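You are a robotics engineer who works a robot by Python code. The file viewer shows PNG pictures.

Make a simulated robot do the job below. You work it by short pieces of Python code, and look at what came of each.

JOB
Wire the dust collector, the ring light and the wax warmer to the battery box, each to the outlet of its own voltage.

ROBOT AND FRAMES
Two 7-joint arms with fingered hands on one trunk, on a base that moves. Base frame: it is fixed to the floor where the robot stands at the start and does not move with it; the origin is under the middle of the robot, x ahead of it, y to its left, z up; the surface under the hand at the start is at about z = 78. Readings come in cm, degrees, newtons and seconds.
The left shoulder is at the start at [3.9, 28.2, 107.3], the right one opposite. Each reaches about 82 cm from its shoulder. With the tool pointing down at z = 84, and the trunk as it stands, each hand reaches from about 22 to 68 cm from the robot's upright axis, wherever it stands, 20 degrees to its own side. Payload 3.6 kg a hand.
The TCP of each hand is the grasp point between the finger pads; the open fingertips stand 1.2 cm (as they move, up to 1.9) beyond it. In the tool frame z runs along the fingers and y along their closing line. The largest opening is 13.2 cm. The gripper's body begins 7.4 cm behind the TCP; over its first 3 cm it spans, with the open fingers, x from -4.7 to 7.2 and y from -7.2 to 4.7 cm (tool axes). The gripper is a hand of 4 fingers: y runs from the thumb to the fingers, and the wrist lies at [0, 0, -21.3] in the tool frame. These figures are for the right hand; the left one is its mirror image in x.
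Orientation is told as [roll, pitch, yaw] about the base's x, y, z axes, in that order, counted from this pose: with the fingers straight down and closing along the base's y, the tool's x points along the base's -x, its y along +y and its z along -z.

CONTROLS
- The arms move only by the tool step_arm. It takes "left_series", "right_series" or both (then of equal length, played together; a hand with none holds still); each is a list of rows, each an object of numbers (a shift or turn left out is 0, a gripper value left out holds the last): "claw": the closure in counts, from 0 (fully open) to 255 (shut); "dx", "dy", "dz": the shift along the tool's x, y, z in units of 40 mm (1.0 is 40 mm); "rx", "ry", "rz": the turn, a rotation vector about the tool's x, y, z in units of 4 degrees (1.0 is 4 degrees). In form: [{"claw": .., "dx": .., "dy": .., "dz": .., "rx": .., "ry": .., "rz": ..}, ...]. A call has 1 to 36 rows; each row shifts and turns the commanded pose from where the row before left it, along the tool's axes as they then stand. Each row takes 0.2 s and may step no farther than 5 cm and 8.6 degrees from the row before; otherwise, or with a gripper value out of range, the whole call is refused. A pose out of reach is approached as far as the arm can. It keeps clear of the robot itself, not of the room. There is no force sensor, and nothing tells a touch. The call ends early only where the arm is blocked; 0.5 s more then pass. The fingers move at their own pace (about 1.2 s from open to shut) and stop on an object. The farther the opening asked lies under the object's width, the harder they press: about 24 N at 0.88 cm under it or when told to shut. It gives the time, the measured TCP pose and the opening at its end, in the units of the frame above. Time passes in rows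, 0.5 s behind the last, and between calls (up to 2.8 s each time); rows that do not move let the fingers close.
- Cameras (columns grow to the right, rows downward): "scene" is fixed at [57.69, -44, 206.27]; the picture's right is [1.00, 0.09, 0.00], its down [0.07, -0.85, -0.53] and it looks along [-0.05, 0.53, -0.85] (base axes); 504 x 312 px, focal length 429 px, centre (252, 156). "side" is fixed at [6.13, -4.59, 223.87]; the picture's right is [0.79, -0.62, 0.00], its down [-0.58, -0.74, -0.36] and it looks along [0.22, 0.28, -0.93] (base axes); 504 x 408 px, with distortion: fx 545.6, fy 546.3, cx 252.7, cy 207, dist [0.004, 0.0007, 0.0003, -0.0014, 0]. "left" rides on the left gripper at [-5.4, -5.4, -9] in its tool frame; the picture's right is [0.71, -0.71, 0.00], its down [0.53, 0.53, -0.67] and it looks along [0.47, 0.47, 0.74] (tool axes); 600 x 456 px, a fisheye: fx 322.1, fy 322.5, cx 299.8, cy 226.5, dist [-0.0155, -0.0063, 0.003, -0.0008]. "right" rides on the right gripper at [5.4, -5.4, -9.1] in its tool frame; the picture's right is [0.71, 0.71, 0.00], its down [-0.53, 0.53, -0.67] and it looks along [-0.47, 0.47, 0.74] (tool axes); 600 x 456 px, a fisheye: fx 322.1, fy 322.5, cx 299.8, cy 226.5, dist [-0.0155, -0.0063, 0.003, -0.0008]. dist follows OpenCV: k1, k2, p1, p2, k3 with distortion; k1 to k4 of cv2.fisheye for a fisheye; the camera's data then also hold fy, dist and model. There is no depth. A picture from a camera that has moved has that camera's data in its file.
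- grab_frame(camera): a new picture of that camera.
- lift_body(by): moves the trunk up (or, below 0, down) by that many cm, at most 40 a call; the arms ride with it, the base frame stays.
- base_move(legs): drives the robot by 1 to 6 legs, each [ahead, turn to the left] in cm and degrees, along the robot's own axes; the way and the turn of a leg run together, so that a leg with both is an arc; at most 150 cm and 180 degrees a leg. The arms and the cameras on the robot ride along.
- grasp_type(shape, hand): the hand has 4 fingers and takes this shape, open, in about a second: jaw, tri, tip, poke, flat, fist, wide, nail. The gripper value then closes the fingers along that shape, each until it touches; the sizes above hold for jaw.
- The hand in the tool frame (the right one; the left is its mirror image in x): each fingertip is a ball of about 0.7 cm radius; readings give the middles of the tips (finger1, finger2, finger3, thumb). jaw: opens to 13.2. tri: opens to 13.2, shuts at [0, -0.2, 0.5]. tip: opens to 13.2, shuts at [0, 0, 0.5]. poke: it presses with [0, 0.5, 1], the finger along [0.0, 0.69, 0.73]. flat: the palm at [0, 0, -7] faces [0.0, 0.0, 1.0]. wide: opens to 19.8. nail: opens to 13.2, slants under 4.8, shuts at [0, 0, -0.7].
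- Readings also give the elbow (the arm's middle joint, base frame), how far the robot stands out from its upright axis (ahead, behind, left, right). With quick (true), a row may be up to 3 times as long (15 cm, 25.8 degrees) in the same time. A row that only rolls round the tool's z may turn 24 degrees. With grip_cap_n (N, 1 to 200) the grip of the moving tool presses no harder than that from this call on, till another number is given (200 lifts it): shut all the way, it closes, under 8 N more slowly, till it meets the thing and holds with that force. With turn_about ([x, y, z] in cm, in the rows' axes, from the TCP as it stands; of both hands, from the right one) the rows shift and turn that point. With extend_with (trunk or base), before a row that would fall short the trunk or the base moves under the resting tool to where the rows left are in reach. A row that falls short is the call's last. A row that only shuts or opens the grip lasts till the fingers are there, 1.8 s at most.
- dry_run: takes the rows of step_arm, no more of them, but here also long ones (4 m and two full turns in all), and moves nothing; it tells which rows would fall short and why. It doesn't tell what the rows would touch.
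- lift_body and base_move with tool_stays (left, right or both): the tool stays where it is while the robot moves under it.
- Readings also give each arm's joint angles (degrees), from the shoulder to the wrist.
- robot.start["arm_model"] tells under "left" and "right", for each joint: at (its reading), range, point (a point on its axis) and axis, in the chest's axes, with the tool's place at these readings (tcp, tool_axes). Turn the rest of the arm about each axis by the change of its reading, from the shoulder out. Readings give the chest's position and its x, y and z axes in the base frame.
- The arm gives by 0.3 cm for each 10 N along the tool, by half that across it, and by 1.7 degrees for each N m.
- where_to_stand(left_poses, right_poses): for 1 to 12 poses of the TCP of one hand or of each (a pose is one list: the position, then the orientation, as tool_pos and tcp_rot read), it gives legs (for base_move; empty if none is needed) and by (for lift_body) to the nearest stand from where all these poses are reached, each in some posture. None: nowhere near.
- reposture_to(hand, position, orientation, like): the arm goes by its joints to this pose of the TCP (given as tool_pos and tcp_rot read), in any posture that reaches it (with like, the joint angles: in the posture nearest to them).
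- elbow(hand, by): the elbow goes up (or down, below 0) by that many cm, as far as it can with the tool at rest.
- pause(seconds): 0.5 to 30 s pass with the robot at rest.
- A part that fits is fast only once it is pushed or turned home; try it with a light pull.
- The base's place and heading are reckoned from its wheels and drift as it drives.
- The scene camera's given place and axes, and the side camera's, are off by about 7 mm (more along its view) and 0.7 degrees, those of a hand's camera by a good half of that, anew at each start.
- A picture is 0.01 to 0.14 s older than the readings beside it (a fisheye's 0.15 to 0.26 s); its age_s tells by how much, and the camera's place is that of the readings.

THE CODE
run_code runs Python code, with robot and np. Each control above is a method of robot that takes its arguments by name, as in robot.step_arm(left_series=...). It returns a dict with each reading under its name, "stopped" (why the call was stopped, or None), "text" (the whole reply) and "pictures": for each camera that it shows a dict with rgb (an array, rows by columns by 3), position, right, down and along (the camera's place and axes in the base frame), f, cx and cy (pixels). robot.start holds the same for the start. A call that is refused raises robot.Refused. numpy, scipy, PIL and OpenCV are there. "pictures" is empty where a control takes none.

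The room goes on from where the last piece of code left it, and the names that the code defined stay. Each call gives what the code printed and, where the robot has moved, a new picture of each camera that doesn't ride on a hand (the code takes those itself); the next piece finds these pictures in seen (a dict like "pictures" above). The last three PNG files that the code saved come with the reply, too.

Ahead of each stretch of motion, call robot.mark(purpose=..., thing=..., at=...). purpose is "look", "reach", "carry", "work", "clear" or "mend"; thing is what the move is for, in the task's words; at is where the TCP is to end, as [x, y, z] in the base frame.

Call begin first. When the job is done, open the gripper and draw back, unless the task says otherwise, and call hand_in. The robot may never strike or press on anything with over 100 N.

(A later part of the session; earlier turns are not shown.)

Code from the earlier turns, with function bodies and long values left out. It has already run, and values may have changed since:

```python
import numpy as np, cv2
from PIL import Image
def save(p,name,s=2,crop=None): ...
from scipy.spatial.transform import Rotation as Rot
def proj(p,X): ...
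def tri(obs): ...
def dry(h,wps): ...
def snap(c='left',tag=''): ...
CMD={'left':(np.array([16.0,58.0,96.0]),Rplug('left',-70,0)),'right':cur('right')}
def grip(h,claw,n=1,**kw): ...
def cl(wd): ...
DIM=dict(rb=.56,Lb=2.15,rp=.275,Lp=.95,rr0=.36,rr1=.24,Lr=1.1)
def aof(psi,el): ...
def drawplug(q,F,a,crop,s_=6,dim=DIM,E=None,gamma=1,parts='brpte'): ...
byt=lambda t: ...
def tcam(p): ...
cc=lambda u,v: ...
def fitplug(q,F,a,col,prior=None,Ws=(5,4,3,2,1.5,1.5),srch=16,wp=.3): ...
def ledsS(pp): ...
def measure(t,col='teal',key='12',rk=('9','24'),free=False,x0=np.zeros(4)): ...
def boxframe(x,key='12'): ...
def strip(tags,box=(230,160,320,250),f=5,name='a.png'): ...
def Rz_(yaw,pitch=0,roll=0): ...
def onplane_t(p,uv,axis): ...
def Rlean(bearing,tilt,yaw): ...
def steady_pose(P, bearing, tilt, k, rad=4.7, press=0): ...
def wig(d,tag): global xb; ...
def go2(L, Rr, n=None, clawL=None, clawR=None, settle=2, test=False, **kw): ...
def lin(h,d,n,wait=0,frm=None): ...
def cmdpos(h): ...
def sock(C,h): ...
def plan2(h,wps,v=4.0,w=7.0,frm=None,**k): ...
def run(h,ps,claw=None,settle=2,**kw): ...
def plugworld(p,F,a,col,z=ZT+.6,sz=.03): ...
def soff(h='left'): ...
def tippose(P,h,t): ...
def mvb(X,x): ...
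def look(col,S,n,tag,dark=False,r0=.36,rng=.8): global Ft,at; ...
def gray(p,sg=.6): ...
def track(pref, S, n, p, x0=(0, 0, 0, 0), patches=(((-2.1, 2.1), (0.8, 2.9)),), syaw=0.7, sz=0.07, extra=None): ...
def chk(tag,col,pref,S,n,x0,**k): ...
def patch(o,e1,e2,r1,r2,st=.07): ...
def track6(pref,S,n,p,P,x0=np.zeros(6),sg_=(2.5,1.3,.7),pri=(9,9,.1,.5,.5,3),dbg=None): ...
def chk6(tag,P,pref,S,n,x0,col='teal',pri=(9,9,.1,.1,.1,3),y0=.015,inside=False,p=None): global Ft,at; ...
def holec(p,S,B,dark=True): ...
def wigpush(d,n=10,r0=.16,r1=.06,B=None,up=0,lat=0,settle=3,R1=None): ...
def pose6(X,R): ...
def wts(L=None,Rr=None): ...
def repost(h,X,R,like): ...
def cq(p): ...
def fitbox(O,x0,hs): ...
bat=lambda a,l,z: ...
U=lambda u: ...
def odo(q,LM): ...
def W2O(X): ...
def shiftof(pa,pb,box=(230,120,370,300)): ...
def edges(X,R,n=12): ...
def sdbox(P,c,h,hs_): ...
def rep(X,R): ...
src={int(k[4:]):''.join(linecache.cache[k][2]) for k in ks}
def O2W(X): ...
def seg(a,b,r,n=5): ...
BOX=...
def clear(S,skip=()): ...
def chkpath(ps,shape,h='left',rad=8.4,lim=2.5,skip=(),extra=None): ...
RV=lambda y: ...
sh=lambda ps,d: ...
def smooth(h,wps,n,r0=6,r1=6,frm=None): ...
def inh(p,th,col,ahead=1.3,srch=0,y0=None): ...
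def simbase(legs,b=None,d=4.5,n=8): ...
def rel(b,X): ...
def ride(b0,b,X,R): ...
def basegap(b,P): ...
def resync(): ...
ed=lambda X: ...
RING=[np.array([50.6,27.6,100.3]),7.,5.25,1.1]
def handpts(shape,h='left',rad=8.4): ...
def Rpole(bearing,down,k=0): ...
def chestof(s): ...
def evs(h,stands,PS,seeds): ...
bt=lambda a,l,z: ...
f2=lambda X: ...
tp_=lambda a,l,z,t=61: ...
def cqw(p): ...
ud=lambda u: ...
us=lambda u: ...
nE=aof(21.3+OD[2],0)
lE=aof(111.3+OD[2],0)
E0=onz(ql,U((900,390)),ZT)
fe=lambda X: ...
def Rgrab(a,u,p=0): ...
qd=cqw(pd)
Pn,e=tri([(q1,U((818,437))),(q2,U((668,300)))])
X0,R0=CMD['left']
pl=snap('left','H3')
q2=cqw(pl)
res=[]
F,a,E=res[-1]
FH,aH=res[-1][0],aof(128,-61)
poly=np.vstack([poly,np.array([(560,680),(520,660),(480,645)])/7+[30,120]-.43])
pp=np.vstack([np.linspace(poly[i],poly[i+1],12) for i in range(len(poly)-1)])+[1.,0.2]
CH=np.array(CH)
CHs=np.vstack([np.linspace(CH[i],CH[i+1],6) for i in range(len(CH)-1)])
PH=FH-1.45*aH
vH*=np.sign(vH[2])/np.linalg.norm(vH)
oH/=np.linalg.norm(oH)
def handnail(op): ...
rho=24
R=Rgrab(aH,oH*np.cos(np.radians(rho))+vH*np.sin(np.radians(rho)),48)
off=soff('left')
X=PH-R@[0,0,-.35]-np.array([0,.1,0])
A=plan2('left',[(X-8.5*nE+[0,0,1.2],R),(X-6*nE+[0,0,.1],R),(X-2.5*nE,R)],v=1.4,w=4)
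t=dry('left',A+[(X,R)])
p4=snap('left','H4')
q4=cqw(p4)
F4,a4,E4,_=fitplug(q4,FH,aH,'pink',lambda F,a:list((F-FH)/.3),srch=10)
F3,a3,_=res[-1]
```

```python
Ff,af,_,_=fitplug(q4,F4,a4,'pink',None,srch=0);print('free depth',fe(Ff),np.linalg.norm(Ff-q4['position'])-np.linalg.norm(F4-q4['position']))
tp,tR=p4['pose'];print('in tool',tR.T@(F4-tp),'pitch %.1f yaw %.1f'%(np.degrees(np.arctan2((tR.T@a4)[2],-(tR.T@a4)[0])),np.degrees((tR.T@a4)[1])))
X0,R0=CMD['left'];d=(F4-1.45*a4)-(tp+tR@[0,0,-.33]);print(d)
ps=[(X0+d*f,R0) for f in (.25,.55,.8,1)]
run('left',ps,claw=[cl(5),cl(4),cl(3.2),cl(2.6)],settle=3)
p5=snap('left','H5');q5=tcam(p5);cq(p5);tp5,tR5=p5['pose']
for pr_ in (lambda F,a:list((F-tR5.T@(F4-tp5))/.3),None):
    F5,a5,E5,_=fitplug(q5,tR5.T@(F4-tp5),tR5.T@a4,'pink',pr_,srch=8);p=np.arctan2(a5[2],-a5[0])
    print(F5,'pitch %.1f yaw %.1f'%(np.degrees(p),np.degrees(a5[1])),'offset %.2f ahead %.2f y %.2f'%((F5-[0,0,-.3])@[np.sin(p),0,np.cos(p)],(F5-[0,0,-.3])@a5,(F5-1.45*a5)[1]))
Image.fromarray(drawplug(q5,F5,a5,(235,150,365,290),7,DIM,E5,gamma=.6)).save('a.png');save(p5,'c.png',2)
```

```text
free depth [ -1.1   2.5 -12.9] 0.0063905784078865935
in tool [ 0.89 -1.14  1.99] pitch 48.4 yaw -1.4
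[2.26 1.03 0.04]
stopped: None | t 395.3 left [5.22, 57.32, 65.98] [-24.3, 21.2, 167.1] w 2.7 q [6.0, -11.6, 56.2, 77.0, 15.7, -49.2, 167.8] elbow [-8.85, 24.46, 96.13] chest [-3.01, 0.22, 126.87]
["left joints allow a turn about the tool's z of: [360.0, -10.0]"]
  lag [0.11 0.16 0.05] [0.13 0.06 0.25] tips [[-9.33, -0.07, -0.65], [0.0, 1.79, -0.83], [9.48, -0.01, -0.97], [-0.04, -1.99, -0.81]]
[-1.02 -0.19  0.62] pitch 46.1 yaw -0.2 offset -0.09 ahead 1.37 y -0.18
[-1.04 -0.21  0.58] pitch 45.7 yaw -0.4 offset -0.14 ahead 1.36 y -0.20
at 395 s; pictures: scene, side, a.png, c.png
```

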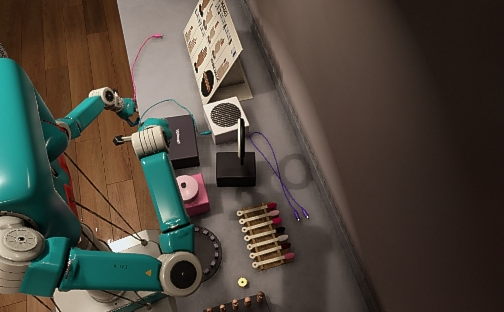

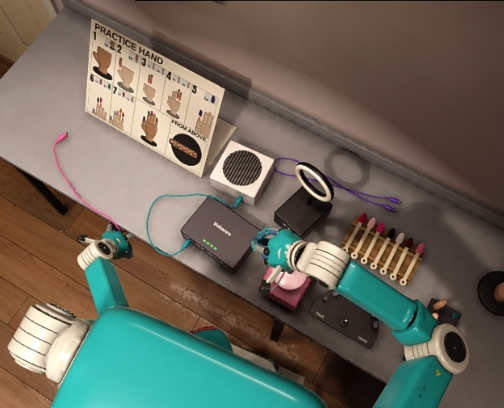

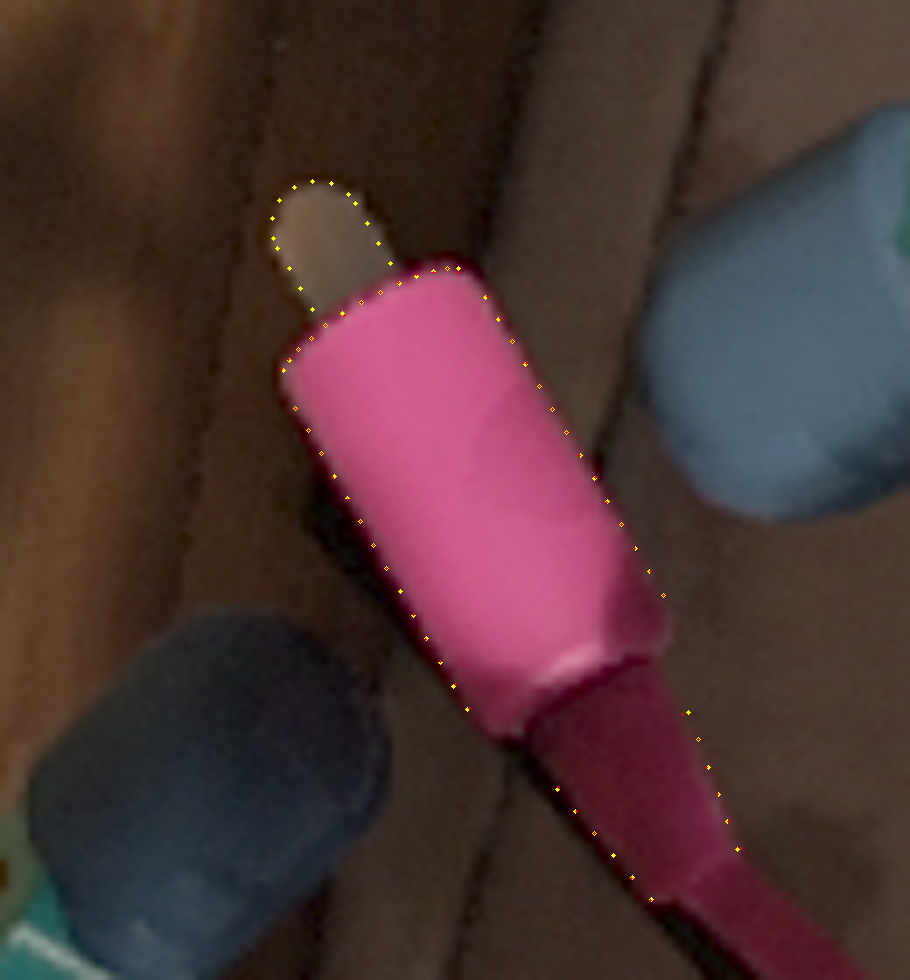

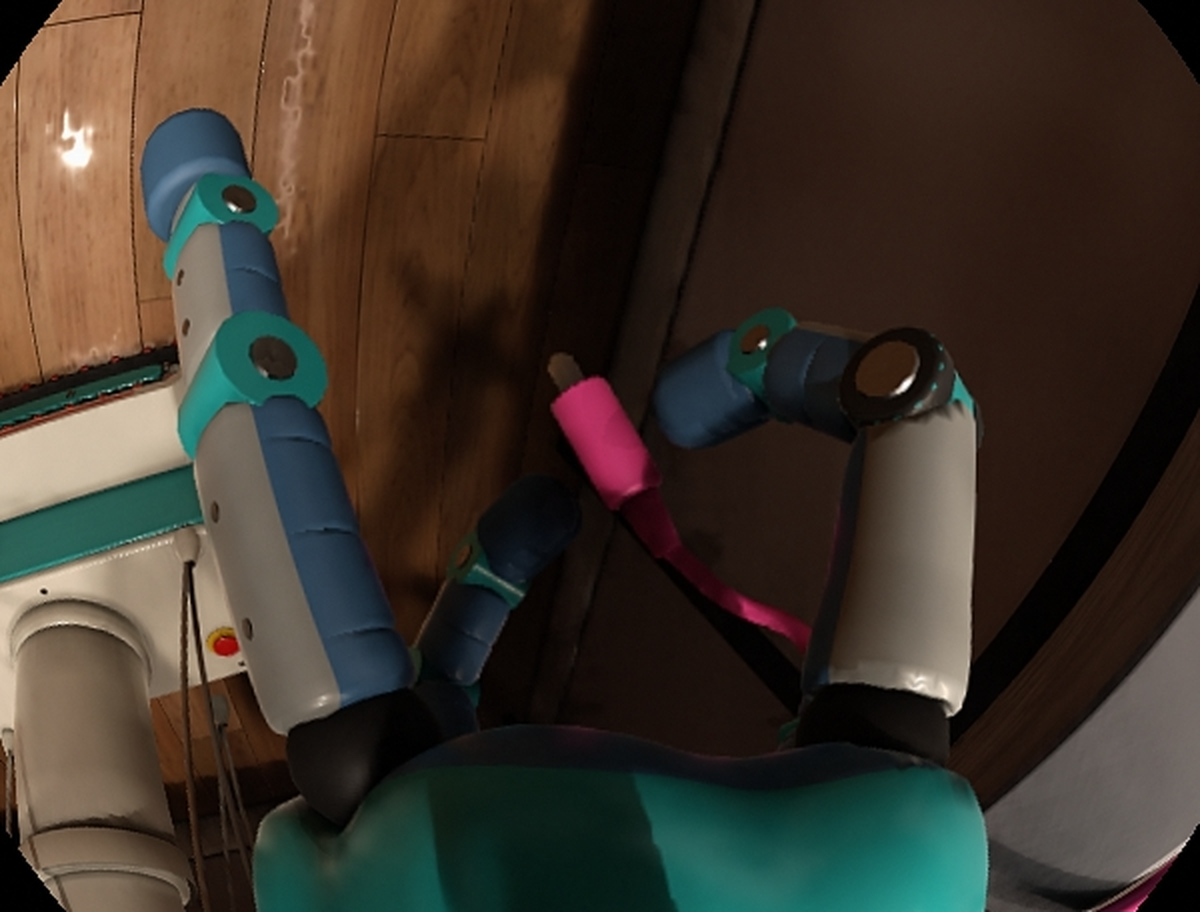

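```python
names='save enh snap byt strip show upd cur cmdpos resync go run plan2 smooth go2 lin wigpush shift grip cl dry repost wts Rplug RV Rlean Rpole Rgrab steady_pose tippose aof atool toolfor relmove rpy_of boxframe bt plugworld inhand inh look measure track6 patch chk6 holec findring fitplug drawplug odo W2O O2W cq cqw U vcam tcam proj onz onplane tri ortho planeview handpts handnail clear chkpath ed simbase rel ride basegap evs ik fk'.split()
import re,ast
def getdef(name):
    out=None
    for k in sorted(src):
        try: t=ast.parse(src[k])
        except Exception: continue
        for nd in t.body:
            if isinstance(nd,ast.FunctionDef) and nd.name==name:
                out=(k,ast.get_source_segment(src[k],nd))
    return out
for n in 'snap byt strip show upd cur cmdpos resync go run plan2 smooth go2 lin wigpush shift grip cl dry repost Rplug RV Rlean Rpole Rgrab steady_pose tippose aof atool toolfor relmove'.split():
    d=getdef(n)
    print(d[1] if d else ('## missing '+n))
```

```text
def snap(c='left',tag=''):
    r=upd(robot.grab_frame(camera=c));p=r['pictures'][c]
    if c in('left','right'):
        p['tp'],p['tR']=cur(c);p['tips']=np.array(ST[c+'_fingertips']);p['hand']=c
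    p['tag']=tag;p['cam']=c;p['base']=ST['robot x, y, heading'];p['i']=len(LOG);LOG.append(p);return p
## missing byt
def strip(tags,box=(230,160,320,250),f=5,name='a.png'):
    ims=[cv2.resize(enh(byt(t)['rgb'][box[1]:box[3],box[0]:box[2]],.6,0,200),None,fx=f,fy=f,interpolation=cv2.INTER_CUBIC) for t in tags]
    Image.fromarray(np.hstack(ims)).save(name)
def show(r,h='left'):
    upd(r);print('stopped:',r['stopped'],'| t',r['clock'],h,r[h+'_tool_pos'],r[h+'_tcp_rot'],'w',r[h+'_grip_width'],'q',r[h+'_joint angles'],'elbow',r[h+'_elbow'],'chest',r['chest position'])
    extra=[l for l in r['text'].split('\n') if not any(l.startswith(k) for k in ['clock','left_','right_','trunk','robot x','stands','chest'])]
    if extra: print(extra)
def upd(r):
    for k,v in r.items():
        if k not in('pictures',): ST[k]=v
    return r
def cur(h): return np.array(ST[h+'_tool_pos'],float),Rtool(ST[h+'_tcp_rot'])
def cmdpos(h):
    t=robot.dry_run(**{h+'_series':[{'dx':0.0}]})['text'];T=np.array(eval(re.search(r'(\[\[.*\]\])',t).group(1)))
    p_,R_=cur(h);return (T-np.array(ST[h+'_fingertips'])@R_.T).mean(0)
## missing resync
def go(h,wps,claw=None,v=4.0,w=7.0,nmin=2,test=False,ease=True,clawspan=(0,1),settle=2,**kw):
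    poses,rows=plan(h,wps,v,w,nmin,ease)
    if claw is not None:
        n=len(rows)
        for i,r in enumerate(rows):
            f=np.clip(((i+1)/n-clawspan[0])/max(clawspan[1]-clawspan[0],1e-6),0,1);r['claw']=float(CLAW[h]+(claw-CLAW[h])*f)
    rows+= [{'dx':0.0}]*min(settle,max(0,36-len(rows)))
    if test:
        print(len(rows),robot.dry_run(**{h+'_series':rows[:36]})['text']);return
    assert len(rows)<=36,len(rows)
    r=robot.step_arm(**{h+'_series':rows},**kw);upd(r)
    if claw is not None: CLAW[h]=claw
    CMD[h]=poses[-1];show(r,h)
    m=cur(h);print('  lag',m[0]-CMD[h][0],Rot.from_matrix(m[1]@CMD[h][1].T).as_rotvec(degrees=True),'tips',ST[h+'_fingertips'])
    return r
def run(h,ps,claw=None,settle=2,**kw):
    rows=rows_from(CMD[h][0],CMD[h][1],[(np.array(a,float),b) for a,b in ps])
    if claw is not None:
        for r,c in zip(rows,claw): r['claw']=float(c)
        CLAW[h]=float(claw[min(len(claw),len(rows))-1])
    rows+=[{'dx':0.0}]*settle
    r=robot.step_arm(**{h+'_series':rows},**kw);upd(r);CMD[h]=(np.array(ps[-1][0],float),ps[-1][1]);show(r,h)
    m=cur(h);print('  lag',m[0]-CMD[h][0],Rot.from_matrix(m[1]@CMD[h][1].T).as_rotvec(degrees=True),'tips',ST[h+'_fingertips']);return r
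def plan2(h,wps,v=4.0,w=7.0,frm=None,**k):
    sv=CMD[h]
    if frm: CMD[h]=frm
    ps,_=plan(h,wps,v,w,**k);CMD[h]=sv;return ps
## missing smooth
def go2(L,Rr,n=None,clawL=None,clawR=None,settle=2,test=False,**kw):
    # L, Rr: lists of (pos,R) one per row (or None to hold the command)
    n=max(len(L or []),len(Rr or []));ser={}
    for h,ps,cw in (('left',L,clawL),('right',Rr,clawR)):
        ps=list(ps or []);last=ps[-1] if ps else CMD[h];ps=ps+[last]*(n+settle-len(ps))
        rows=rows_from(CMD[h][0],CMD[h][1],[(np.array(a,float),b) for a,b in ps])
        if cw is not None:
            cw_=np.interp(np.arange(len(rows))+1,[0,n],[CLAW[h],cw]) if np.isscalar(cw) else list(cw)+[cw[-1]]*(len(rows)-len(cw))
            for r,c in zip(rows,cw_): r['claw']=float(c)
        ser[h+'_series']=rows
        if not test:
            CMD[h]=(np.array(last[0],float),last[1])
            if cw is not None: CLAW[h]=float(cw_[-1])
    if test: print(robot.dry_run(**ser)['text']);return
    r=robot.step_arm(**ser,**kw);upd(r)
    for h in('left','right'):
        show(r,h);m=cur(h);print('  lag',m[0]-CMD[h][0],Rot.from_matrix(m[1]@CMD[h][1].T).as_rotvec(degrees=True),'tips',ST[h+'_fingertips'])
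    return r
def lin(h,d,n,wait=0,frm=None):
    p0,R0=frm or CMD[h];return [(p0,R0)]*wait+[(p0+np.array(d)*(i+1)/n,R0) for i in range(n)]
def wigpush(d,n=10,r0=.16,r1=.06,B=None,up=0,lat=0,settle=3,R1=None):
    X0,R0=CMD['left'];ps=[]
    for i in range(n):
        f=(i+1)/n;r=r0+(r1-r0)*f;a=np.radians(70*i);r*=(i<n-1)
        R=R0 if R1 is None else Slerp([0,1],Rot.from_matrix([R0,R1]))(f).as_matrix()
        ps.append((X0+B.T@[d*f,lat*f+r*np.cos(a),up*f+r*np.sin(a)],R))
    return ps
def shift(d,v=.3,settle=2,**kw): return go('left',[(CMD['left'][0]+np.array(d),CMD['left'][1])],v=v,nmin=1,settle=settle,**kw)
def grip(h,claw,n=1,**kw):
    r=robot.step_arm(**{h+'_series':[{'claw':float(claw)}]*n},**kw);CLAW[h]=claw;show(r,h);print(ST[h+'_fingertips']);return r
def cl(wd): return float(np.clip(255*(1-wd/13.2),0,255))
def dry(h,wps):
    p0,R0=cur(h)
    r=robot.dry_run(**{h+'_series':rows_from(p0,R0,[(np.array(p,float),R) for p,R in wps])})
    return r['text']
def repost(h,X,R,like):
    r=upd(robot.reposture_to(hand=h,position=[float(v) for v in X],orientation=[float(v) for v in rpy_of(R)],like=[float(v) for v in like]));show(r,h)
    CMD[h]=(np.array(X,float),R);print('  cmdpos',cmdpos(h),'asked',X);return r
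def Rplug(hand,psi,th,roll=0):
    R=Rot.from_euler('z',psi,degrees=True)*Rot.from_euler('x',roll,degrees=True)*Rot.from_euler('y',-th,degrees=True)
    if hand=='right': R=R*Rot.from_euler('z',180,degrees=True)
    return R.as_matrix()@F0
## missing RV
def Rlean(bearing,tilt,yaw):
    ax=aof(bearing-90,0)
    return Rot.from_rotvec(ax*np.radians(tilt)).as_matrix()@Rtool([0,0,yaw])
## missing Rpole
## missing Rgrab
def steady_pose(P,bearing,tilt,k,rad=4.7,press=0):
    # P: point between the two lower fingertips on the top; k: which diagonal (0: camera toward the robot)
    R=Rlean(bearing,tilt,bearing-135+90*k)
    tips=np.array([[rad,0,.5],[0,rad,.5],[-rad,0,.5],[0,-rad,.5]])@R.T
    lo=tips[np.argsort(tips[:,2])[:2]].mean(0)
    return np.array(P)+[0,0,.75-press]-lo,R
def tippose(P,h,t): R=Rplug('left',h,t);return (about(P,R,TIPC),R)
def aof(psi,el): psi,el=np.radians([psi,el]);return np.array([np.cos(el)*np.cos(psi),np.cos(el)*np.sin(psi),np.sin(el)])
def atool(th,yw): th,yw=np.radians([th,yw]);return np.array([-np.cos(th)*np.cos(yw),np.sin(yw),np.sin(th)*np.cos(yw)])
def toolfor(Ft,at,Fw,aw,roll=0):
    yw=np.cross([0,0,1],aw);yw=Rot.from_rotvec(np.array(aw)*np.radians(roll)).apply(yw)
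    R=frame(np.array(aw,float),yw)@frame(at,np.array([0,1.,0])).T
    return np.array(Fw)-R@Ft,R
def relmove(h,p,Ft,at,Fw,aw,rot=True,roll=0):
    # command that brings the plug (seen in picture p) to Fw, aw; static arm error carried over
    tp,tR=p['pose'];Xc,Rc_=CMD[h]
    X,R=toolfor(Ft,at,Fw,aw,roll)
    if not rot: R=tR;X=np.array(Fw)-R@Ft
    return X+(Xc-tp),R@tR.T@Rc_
at 395 s; pictures: none, as the robot has not moved
```

```python
import linecache
ks=[k for k in linecache.cache if k.startswith('code')]
src={int(k[4:]):''.join(linecache.cache[k][2]) for k in ks}
for n in 'resync smooth RV Rpole Rgrab inh look measure track6 patch chk6 holec odo W2O O2W cq cqw vcam tcam ed chkpath clear handnail handpts evs'.split():
    d=getdef(n)
    print(d[1] if d else ('## missing '+n))
```

```text
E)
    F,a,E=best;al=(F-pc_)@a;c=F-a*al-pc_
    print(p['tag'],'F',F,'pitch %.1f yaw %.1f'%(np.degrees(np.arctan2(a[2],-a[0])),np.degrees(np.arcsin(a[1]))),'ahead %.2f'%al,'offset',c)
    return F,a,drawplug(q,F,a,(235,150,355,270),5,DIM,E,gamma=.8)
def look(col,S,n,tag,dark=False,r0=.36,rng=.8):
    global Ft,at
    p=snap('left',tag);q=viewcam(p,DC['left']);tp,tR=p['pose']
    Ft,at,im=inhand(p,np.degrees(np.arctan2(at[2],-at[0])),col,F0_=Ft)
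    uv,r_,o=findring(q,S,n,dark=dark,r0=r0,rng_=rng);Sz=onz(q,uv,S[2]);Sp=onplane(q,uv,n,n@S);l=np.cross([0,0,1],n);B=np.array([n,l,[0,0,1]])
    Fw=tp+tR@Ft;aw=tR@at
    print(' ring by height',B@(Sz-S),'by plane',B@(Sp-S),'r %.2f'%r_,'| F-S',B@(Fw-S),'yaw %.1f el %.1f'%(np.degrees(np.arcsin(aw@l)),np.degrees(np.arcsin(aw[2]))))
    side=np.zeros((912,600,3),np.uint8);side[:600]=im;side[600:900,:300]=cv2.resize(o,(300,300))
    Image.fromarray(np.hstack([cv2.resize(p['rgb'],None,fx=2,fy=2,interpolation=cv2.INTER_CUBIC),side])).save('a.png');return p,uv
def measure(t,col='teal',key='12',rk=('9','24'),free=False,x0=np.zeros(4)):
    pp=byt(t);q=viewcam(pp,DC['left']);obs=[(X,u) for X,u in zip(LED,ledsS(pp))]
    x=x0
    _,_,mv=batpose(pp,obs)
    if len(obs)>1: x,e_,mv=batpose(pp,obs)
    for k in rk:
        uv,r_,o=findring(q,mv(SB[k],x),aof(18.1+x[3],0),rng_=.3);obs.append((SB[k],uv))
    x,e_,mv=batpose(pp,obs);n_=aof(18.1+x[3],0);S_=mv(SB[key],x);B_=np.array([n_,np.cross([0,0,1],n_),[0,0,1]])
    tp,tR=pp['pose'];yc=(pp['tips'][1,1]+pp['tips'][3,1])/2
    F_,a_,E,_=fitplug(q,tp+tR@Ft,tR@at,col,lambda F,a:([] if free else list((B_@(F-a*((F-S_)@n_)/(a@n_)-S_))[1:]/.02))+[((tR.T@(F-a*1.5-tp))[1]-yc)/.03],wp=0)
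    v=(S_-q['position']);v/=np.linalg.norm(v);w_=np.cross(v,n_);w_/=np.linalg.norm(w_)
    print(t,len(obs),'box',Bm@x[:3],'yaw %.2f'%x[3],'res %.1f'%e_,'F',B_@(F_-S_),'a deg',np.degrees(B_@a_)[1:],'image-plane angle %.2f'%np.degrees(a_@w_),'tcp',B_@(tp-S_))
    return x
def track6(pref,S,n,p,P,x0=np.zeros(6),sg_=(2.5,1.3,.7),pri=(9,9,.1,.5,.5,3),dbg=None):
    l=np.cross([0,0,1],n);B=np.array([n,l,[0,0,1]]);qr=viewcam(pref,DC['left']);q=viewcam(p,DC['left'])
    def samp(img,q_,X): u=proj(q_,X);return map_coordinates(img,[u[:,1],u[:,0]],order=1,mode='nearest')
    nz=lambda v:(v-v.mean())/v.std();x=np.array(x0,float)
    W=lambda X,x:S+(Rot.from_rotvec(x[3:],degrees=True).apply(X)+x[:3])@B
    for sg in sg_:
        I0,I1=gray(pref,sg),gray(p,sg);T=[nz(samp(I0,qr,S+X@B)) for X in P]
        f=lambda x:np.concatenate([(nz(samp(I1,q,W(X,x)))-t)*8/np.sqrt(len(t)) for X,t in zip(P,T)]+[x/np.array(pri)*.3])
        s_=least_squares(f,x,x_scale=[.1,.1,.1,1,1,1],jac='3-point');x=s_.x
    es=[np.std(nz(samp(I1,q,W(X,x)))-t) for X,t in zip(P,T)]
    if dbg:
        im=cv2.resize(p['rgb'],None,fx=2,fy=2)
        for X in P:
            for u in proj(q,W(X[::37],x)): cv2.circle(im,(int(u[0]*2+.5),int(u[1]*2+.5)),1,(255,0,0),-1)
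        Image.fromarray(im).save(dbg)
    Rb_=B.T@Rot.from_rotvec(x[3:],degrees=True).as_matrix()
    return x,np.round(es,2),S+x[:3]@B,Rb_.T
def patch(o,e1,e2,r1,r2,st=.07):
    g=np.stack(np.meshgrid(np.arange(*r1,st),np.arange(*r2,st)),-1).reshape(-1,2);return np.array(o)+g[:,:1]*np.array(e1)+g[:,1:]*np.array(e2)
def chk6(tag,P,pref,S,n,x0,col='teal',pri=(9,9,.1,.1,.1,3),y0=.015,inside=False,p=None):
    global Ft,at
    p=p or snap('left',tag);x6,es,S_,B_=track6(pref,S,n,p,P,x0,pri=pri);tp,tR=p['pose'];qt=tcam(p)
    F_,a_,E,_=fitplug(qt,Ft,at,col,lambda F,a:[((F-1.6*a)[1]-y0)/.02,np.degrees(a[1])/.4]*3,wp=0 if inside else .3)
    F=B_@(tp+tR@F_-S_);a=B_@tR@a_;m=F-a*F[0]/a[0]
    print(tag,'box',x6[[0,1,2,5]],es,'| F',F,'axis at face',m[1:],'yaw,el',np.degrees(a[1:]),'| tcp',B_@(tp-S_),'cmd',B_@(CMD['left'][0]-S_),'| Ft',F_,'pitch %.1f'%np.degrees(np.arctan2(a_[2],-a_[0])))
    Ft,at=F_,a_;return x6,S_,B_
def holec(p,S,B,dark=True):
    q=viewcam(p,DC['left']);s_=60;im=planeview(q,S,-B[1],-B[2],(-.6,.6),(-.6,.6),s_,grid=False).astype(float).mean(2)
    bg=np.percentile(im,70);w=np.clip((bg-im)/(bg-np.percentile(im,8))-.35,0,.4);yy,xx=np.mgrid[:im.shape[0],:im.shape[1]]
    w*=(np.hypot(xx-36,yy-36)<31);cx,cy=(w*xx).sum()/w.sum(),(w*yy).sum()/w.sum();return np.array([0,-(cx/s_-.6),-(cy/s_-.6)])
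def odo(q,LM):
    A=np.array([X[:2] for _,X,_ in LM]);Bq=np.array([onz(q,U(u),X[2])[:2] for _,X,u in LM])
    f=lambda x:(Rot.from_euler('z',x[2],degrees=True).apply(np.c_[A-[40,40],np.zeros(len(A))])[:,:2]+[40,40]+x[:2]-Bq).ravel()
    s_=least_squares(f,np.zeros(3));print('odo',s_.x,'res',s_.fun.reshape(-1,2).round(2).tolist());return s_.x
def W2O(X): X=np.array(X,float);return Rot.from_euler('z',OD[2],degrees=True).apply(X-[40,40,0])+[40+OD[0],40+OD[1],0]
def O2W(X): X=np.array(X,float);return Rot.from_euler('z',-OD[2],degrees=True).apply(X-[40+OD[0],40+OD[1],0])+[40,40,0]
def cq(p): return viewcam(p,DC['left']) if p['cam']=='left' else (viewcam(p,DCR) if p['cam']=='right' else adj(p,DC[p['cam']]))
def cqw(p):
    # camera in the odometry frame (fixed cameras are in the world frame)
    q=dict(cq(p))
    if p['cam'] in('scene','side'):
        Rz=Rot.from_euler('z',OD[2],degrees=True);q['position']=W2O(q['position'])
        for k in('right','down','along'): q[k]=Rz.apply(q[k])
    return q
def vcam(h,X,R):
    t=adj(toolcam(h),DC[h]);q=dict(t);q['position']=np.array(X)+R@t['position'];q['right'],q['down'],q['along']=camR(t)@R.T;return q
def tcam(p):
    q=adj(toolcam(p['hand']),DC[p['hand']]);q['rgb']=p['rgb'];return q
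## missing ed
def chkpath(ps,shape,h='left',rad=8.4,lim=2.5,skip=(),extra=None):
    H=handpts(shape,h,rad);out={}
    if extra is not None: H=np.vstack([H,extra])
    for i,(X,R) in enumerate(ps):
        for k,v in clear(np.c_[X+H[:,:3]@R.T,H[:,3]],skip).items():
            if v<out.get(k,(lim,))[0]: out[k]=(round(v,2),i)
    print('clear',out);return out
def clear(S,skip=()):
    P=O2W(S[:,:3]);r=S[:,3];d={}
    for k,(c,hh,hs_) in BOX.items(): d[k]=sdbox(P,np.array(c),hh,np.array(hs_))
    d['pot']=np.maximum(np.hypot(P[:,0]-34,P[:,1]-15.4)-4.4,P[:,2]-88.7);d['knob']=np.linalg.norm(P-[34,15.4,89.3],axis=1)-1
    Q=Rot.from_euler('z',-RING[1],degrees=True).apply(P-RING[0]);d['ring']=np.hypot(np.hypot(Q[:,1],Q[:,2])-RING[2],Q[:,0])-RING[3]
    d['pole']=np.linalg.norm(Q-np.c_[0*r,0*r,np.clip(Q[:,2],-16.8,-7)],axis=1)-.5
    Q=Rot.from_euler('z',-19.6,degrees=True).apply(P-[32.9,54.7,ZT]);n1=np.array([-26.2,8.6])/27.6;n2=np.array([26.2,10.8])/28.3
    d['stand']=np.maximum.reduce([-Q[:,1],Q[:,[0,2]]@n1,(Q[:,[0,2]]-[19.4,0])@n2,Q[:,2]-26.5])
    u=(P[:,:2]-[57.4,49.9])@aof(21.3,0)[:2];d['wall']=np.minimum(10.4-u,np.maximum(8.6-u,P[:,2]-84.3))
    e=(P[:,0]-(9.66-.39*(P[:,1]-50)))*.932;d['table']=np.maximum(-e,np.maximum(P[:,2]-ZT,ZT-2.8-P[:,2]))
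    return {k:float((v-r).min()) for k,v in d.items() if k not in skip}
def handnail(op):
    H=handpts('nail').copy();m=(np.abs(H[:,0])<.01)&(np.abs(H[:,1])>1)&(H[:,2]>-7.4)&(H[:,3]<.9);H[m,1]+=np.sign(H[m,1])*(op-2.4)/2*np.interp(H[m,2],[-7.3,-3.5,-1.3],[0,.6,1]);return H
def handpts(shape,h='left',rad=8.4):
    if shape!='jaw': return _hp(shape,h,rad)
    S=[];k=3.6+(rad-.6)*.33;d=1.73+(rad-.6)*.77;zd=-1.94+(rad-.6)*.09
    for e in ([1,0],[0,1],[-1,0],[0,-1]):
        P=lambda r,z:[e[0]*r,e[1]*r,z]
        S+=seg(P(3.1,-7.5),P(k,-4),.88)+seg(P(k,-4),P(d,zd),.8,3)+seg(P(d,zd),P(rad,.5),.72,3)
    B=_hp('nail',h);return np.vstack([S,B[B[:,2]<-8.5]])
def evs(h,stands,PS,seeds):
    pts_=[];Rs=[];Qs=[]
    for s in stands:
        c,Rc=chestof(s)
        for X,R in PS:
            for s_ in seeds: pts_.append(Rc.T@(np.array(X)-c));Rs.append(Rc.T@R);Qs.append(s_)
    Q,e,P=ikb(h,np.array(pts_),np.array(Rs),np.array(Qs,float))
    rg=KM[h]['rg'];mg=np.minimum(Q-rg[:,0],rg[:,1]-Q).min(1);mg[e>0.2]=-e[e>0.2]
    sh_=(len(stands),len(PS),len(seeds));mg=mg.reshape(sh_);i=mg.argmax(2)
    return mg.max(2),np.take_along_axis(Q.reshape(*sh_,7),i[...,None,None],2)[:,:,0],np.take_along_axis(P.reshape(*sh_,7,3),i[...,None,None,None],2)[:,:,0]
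at 395 s; pictures: none, as the robot has not moved
```

```python
for n in 'resync smooth RV Rpole inh inhand'.split():
    d=getdef(n)
    print(d[1] if d else ('## missing '+n))
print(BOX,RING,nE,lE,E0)
pl=snap('left','H6');save(pl,'c.png',2);ps_=snap('scene','s6');pd=snap('side','d6');save(ps_,'a.png',3);save(pd,'b.png',3)
```

```text
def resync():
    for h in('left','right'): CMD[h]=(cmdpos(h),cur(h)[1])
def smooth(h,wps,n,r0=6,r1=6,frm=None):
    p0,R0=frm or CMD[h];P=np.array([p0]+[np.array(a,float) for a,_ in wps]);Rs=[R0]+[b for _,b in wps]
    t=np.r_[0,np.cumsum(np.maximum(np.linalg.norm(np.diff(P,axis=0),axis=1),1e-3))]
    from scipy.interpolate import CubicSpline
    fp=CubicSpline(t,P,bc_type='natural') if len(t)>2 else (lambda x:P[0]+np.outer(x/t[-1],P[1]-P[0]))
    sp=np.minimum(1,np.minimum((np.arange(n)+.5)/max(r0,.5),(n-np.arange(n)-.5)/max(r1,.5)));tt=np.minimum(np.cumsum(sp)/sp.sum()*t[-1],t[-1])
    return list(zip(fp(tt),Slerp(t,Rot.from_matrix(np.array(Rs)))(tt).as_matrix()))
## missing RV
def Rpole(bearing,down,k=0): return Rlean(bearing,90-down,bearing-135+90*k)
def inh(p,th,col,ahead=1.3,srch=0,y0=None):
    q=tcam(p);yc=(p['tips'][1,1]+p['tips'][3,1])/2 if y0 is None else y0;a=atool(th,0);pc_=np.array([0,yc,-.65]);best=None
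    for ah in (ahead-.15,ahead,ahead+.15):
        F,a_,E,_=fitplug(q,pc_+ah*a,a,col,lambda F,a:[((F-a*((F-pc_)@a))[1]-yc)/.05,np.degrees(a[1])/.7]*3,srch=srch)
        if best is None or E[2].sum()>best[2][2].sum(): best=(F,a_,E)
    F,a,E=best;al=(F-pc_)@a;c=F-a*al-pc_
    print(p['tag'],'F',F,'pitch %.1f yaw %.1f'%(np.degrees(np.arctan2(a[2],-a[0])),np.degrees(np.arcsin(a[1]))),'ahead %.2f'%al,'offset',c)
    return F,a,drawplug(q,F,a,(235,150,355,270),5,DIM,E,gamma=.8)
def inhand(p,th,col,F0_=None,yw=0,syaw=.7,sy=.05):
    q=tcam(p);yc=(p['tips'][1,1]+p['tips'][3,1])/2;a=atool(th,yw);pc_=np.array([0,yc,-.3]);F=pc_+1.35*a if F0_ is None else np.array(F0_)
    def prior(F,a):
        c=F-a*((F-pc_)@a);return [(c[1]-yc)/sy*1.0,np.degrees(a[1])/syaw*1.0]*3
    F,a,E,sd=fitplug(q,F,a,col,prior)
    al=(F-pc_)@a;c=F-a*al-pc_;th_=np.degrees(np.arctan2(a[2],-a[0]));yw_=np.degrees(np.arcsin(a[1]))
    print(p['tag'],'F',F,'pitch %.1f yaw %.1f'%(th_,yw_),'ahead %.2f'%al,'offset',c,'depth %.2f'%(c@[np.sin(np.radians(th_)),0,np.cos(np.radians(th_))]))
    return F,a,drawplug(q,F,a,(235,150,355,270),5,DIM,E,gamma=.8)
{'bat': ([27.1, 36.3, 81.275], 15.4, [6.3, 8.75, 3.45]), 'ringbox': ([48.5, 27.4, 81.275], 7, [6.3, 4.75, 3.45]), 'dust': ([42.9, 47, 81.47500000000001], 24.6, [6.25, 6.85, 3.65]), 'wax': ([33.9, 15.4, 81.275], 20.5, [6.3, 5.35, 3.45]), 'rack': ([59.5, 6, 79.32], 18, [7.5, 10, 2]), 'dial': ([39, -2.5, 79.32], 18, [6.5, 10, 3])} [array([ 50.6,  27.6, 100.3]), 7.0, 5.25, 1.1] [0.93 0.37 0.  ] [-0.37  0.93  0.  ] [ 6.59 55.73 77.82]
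at 395 s; pictures: c.png, a.png, b.png
```

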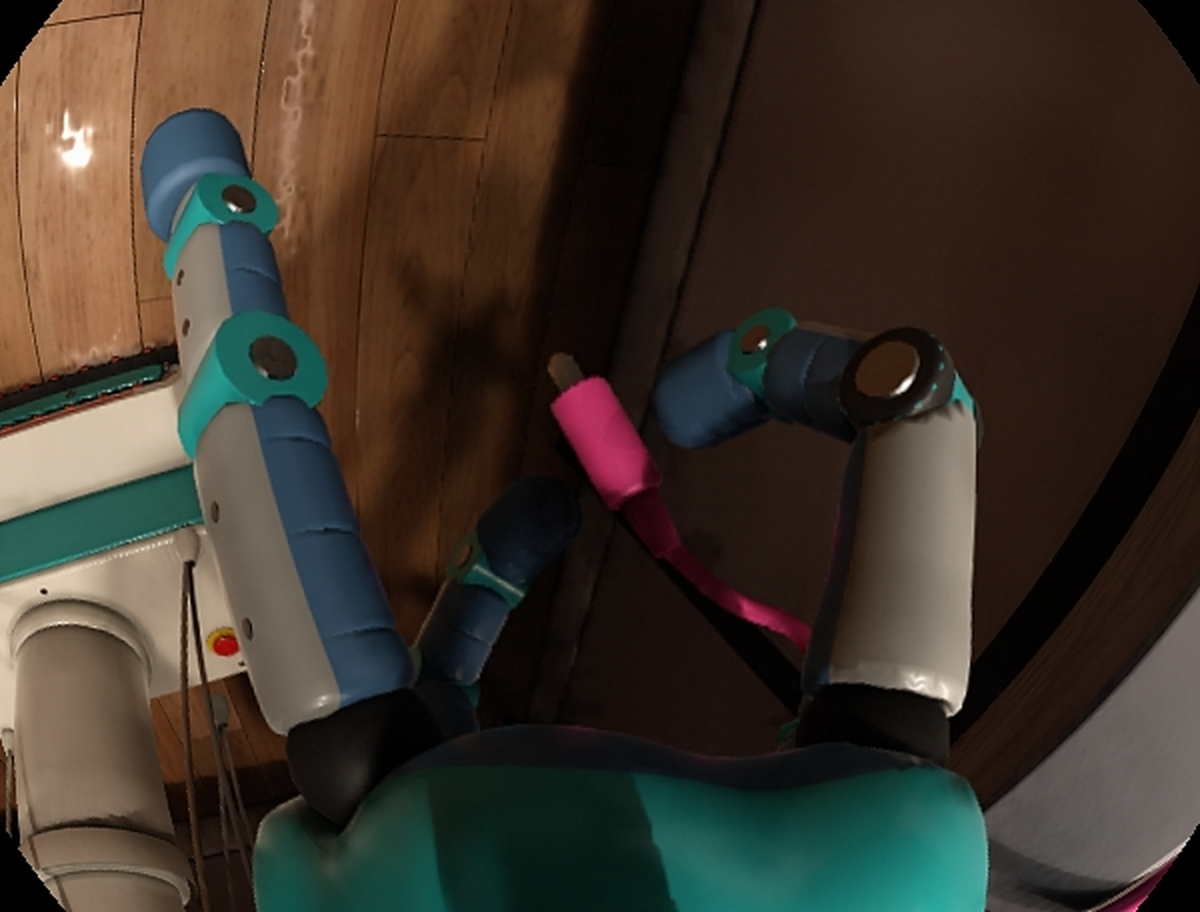

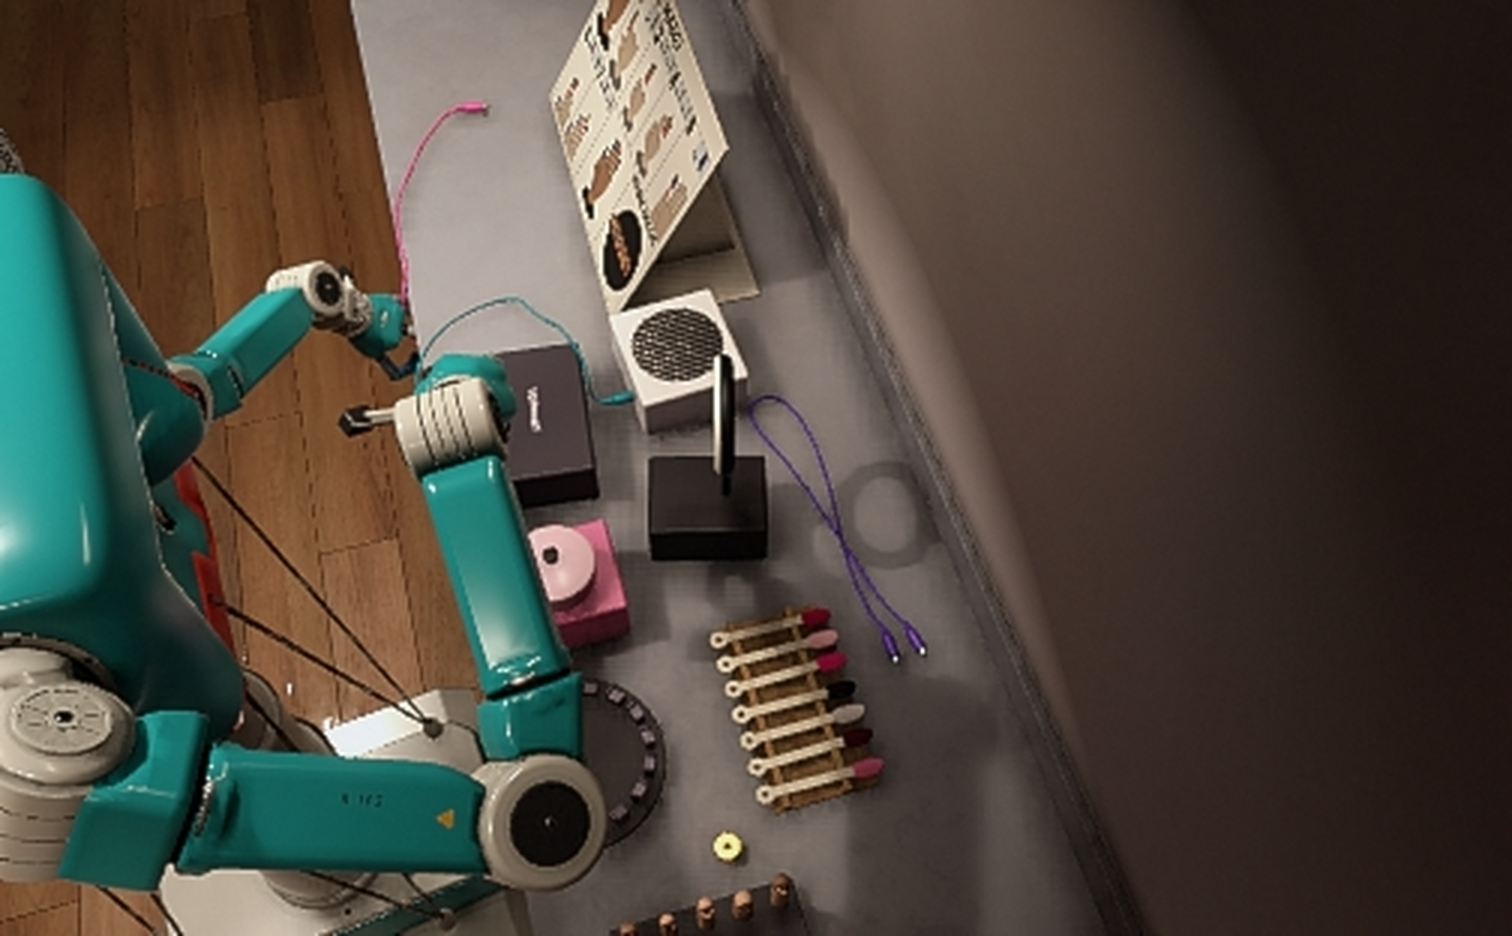

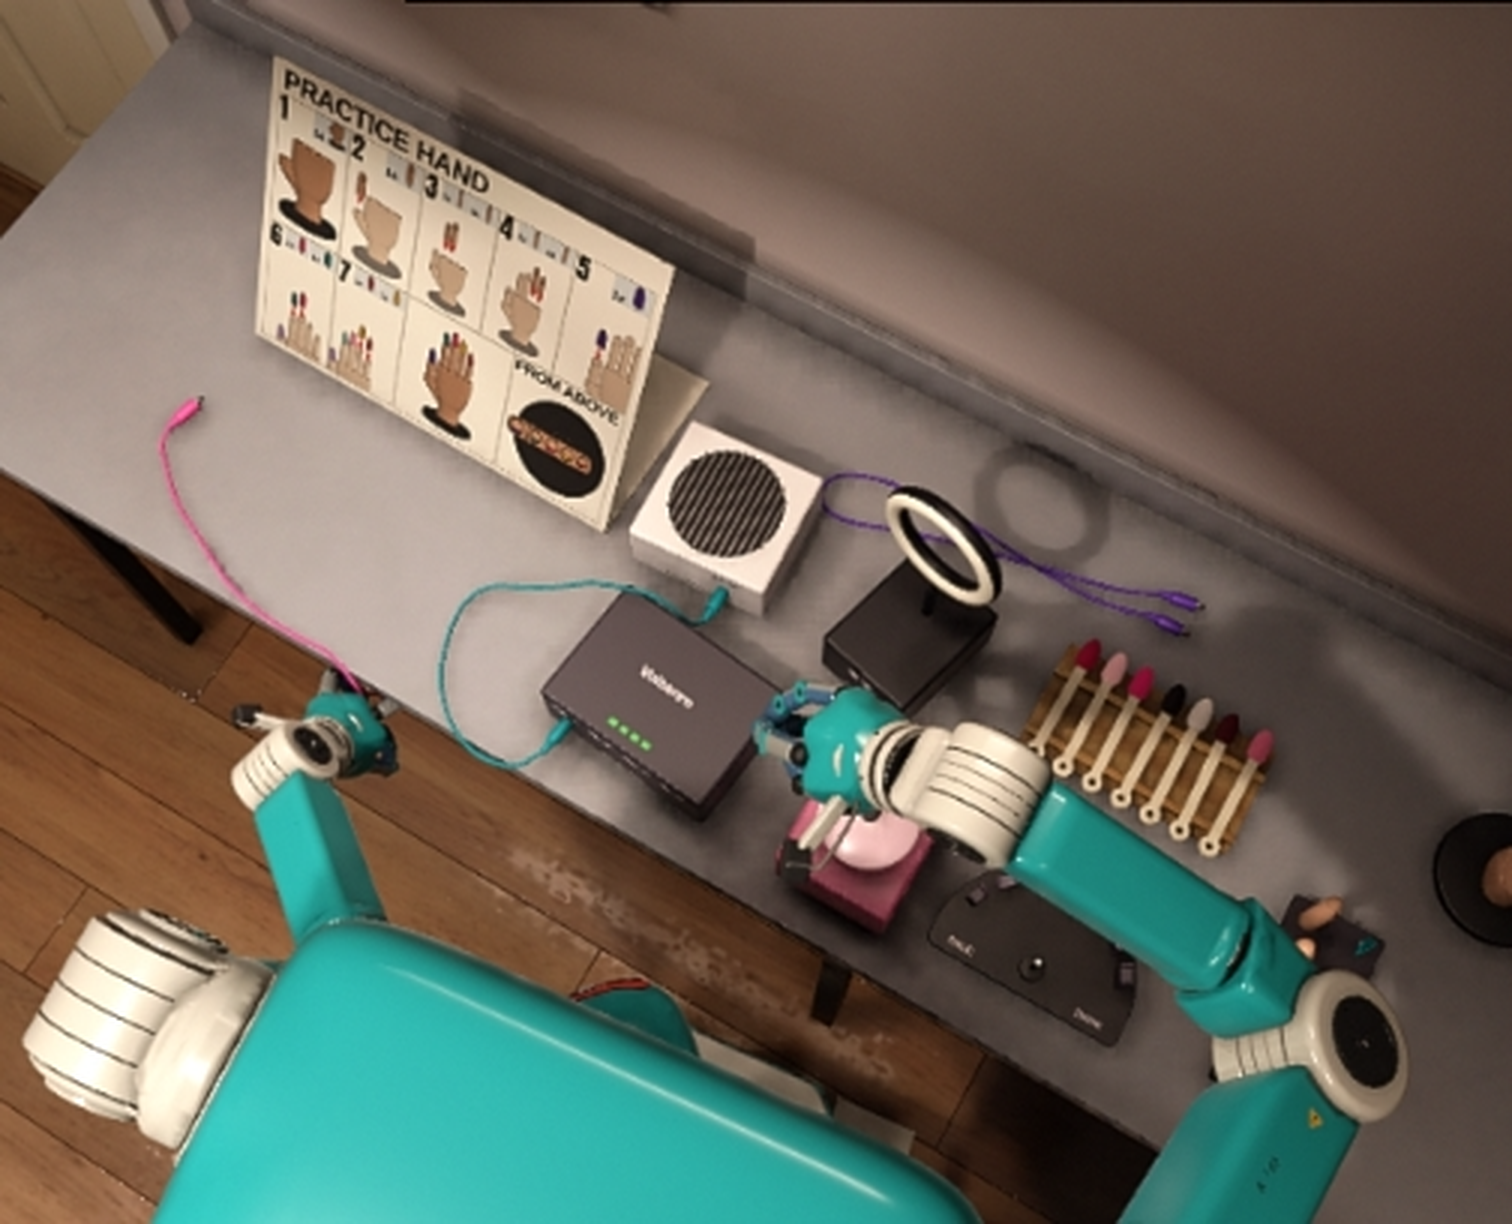

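```python
p6=byt('H6');q6=tcam(p6);cq(p6)
F6,a6,E6,_=fitplug(q6,F5,a5,'pink',None,srch=3);p=np.arctan2(a6[2],-a6[0])
print(F6,'pitch %.1f yaw %.1f'%(np.degrees(p),np.degrees(a6[1])),'offset %.2f ahead %.2f y %.2f'%((F6-[0,0,-.3])@[np.sin(p),0,np.cos(p)],(F6-[0,0,-.3])@a6,(F6-1.45*a6)[1]))
X0,R0=CMD['left']
dt=np.array([0,-.15,0])-.08*np.array([np.sin(p),0,np.cos(p)])
robot.mark(purpose='mend',thing='pink lead plug',at=[float(v) for v in X0+R0@dt])
run('left',[(X0+R0@dt,R0)],claw=[cl(2.2)],settle=1)
grip('left',255,n=4,grip_cap_n=5)
p7=snap('left','H7');Ft,at,im=inh(p7,46,'pink',ahead=1.3);Image.fromarray(im).save('a.png');save(p7,'c.png',2)
print('width',p7['tips'][1,1]-p7['tips'][3,1]-1.4)
```

```text
[-1.05 -0.22  0.56] pitch 45.8 yaw -0.4 offset -0.15 ahead 1.35 y -0.21
stopped: None | t 396.2 left [5.22, 57.34, 66.03] [-24.3, 21.2, 167.1] w 2.3 q [6.0, -11.6, 56.3, 77.3, 15.7, -49.5, 167.9] elbow [-9.07, 24.74, 96.21] chest [-3.01, 0.22, 126.87]
["left joints allow a turn about the tool's z of: [360.0, -10.0]"]
  lag [0.17 0.05 0.02] [0.13 0.06 0.25] tips [[-9.33, -0.07, -0.65], [0.02, 1.7, -0.68], [9.13, -0.1, -0.63], [0.04, -1.83, -0.7]]
stopped: None | t 397.9 left [5.22, 57.34, 66.03] [-24.3, 21.2, 167.1] w 0.54 q [6.0, -11.6, 56.3, 77.2, 15.7, -49.5, 167.9] elbow [-9.07, 24.74, 96.21] chest [-3.01, 0.22, 126.87]
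["left joints allow a turn about the tool's z of: [360.0, -10.0]"]
[[-8.68, 0.03, -0.23], [0.04, 1.13, -0.63], [8.69, 0.0, -0.21], [-0.01, -0.93, -0.54]]
H7 F [-1.61  0.1  -0.91] pitch 4.7 yaw -0.0 ahead 1.58 offset [-0.03  0.   -0.39]
width 0.6600000000000001
at 398 s; pictures: scene, side, a.png, c.png
```

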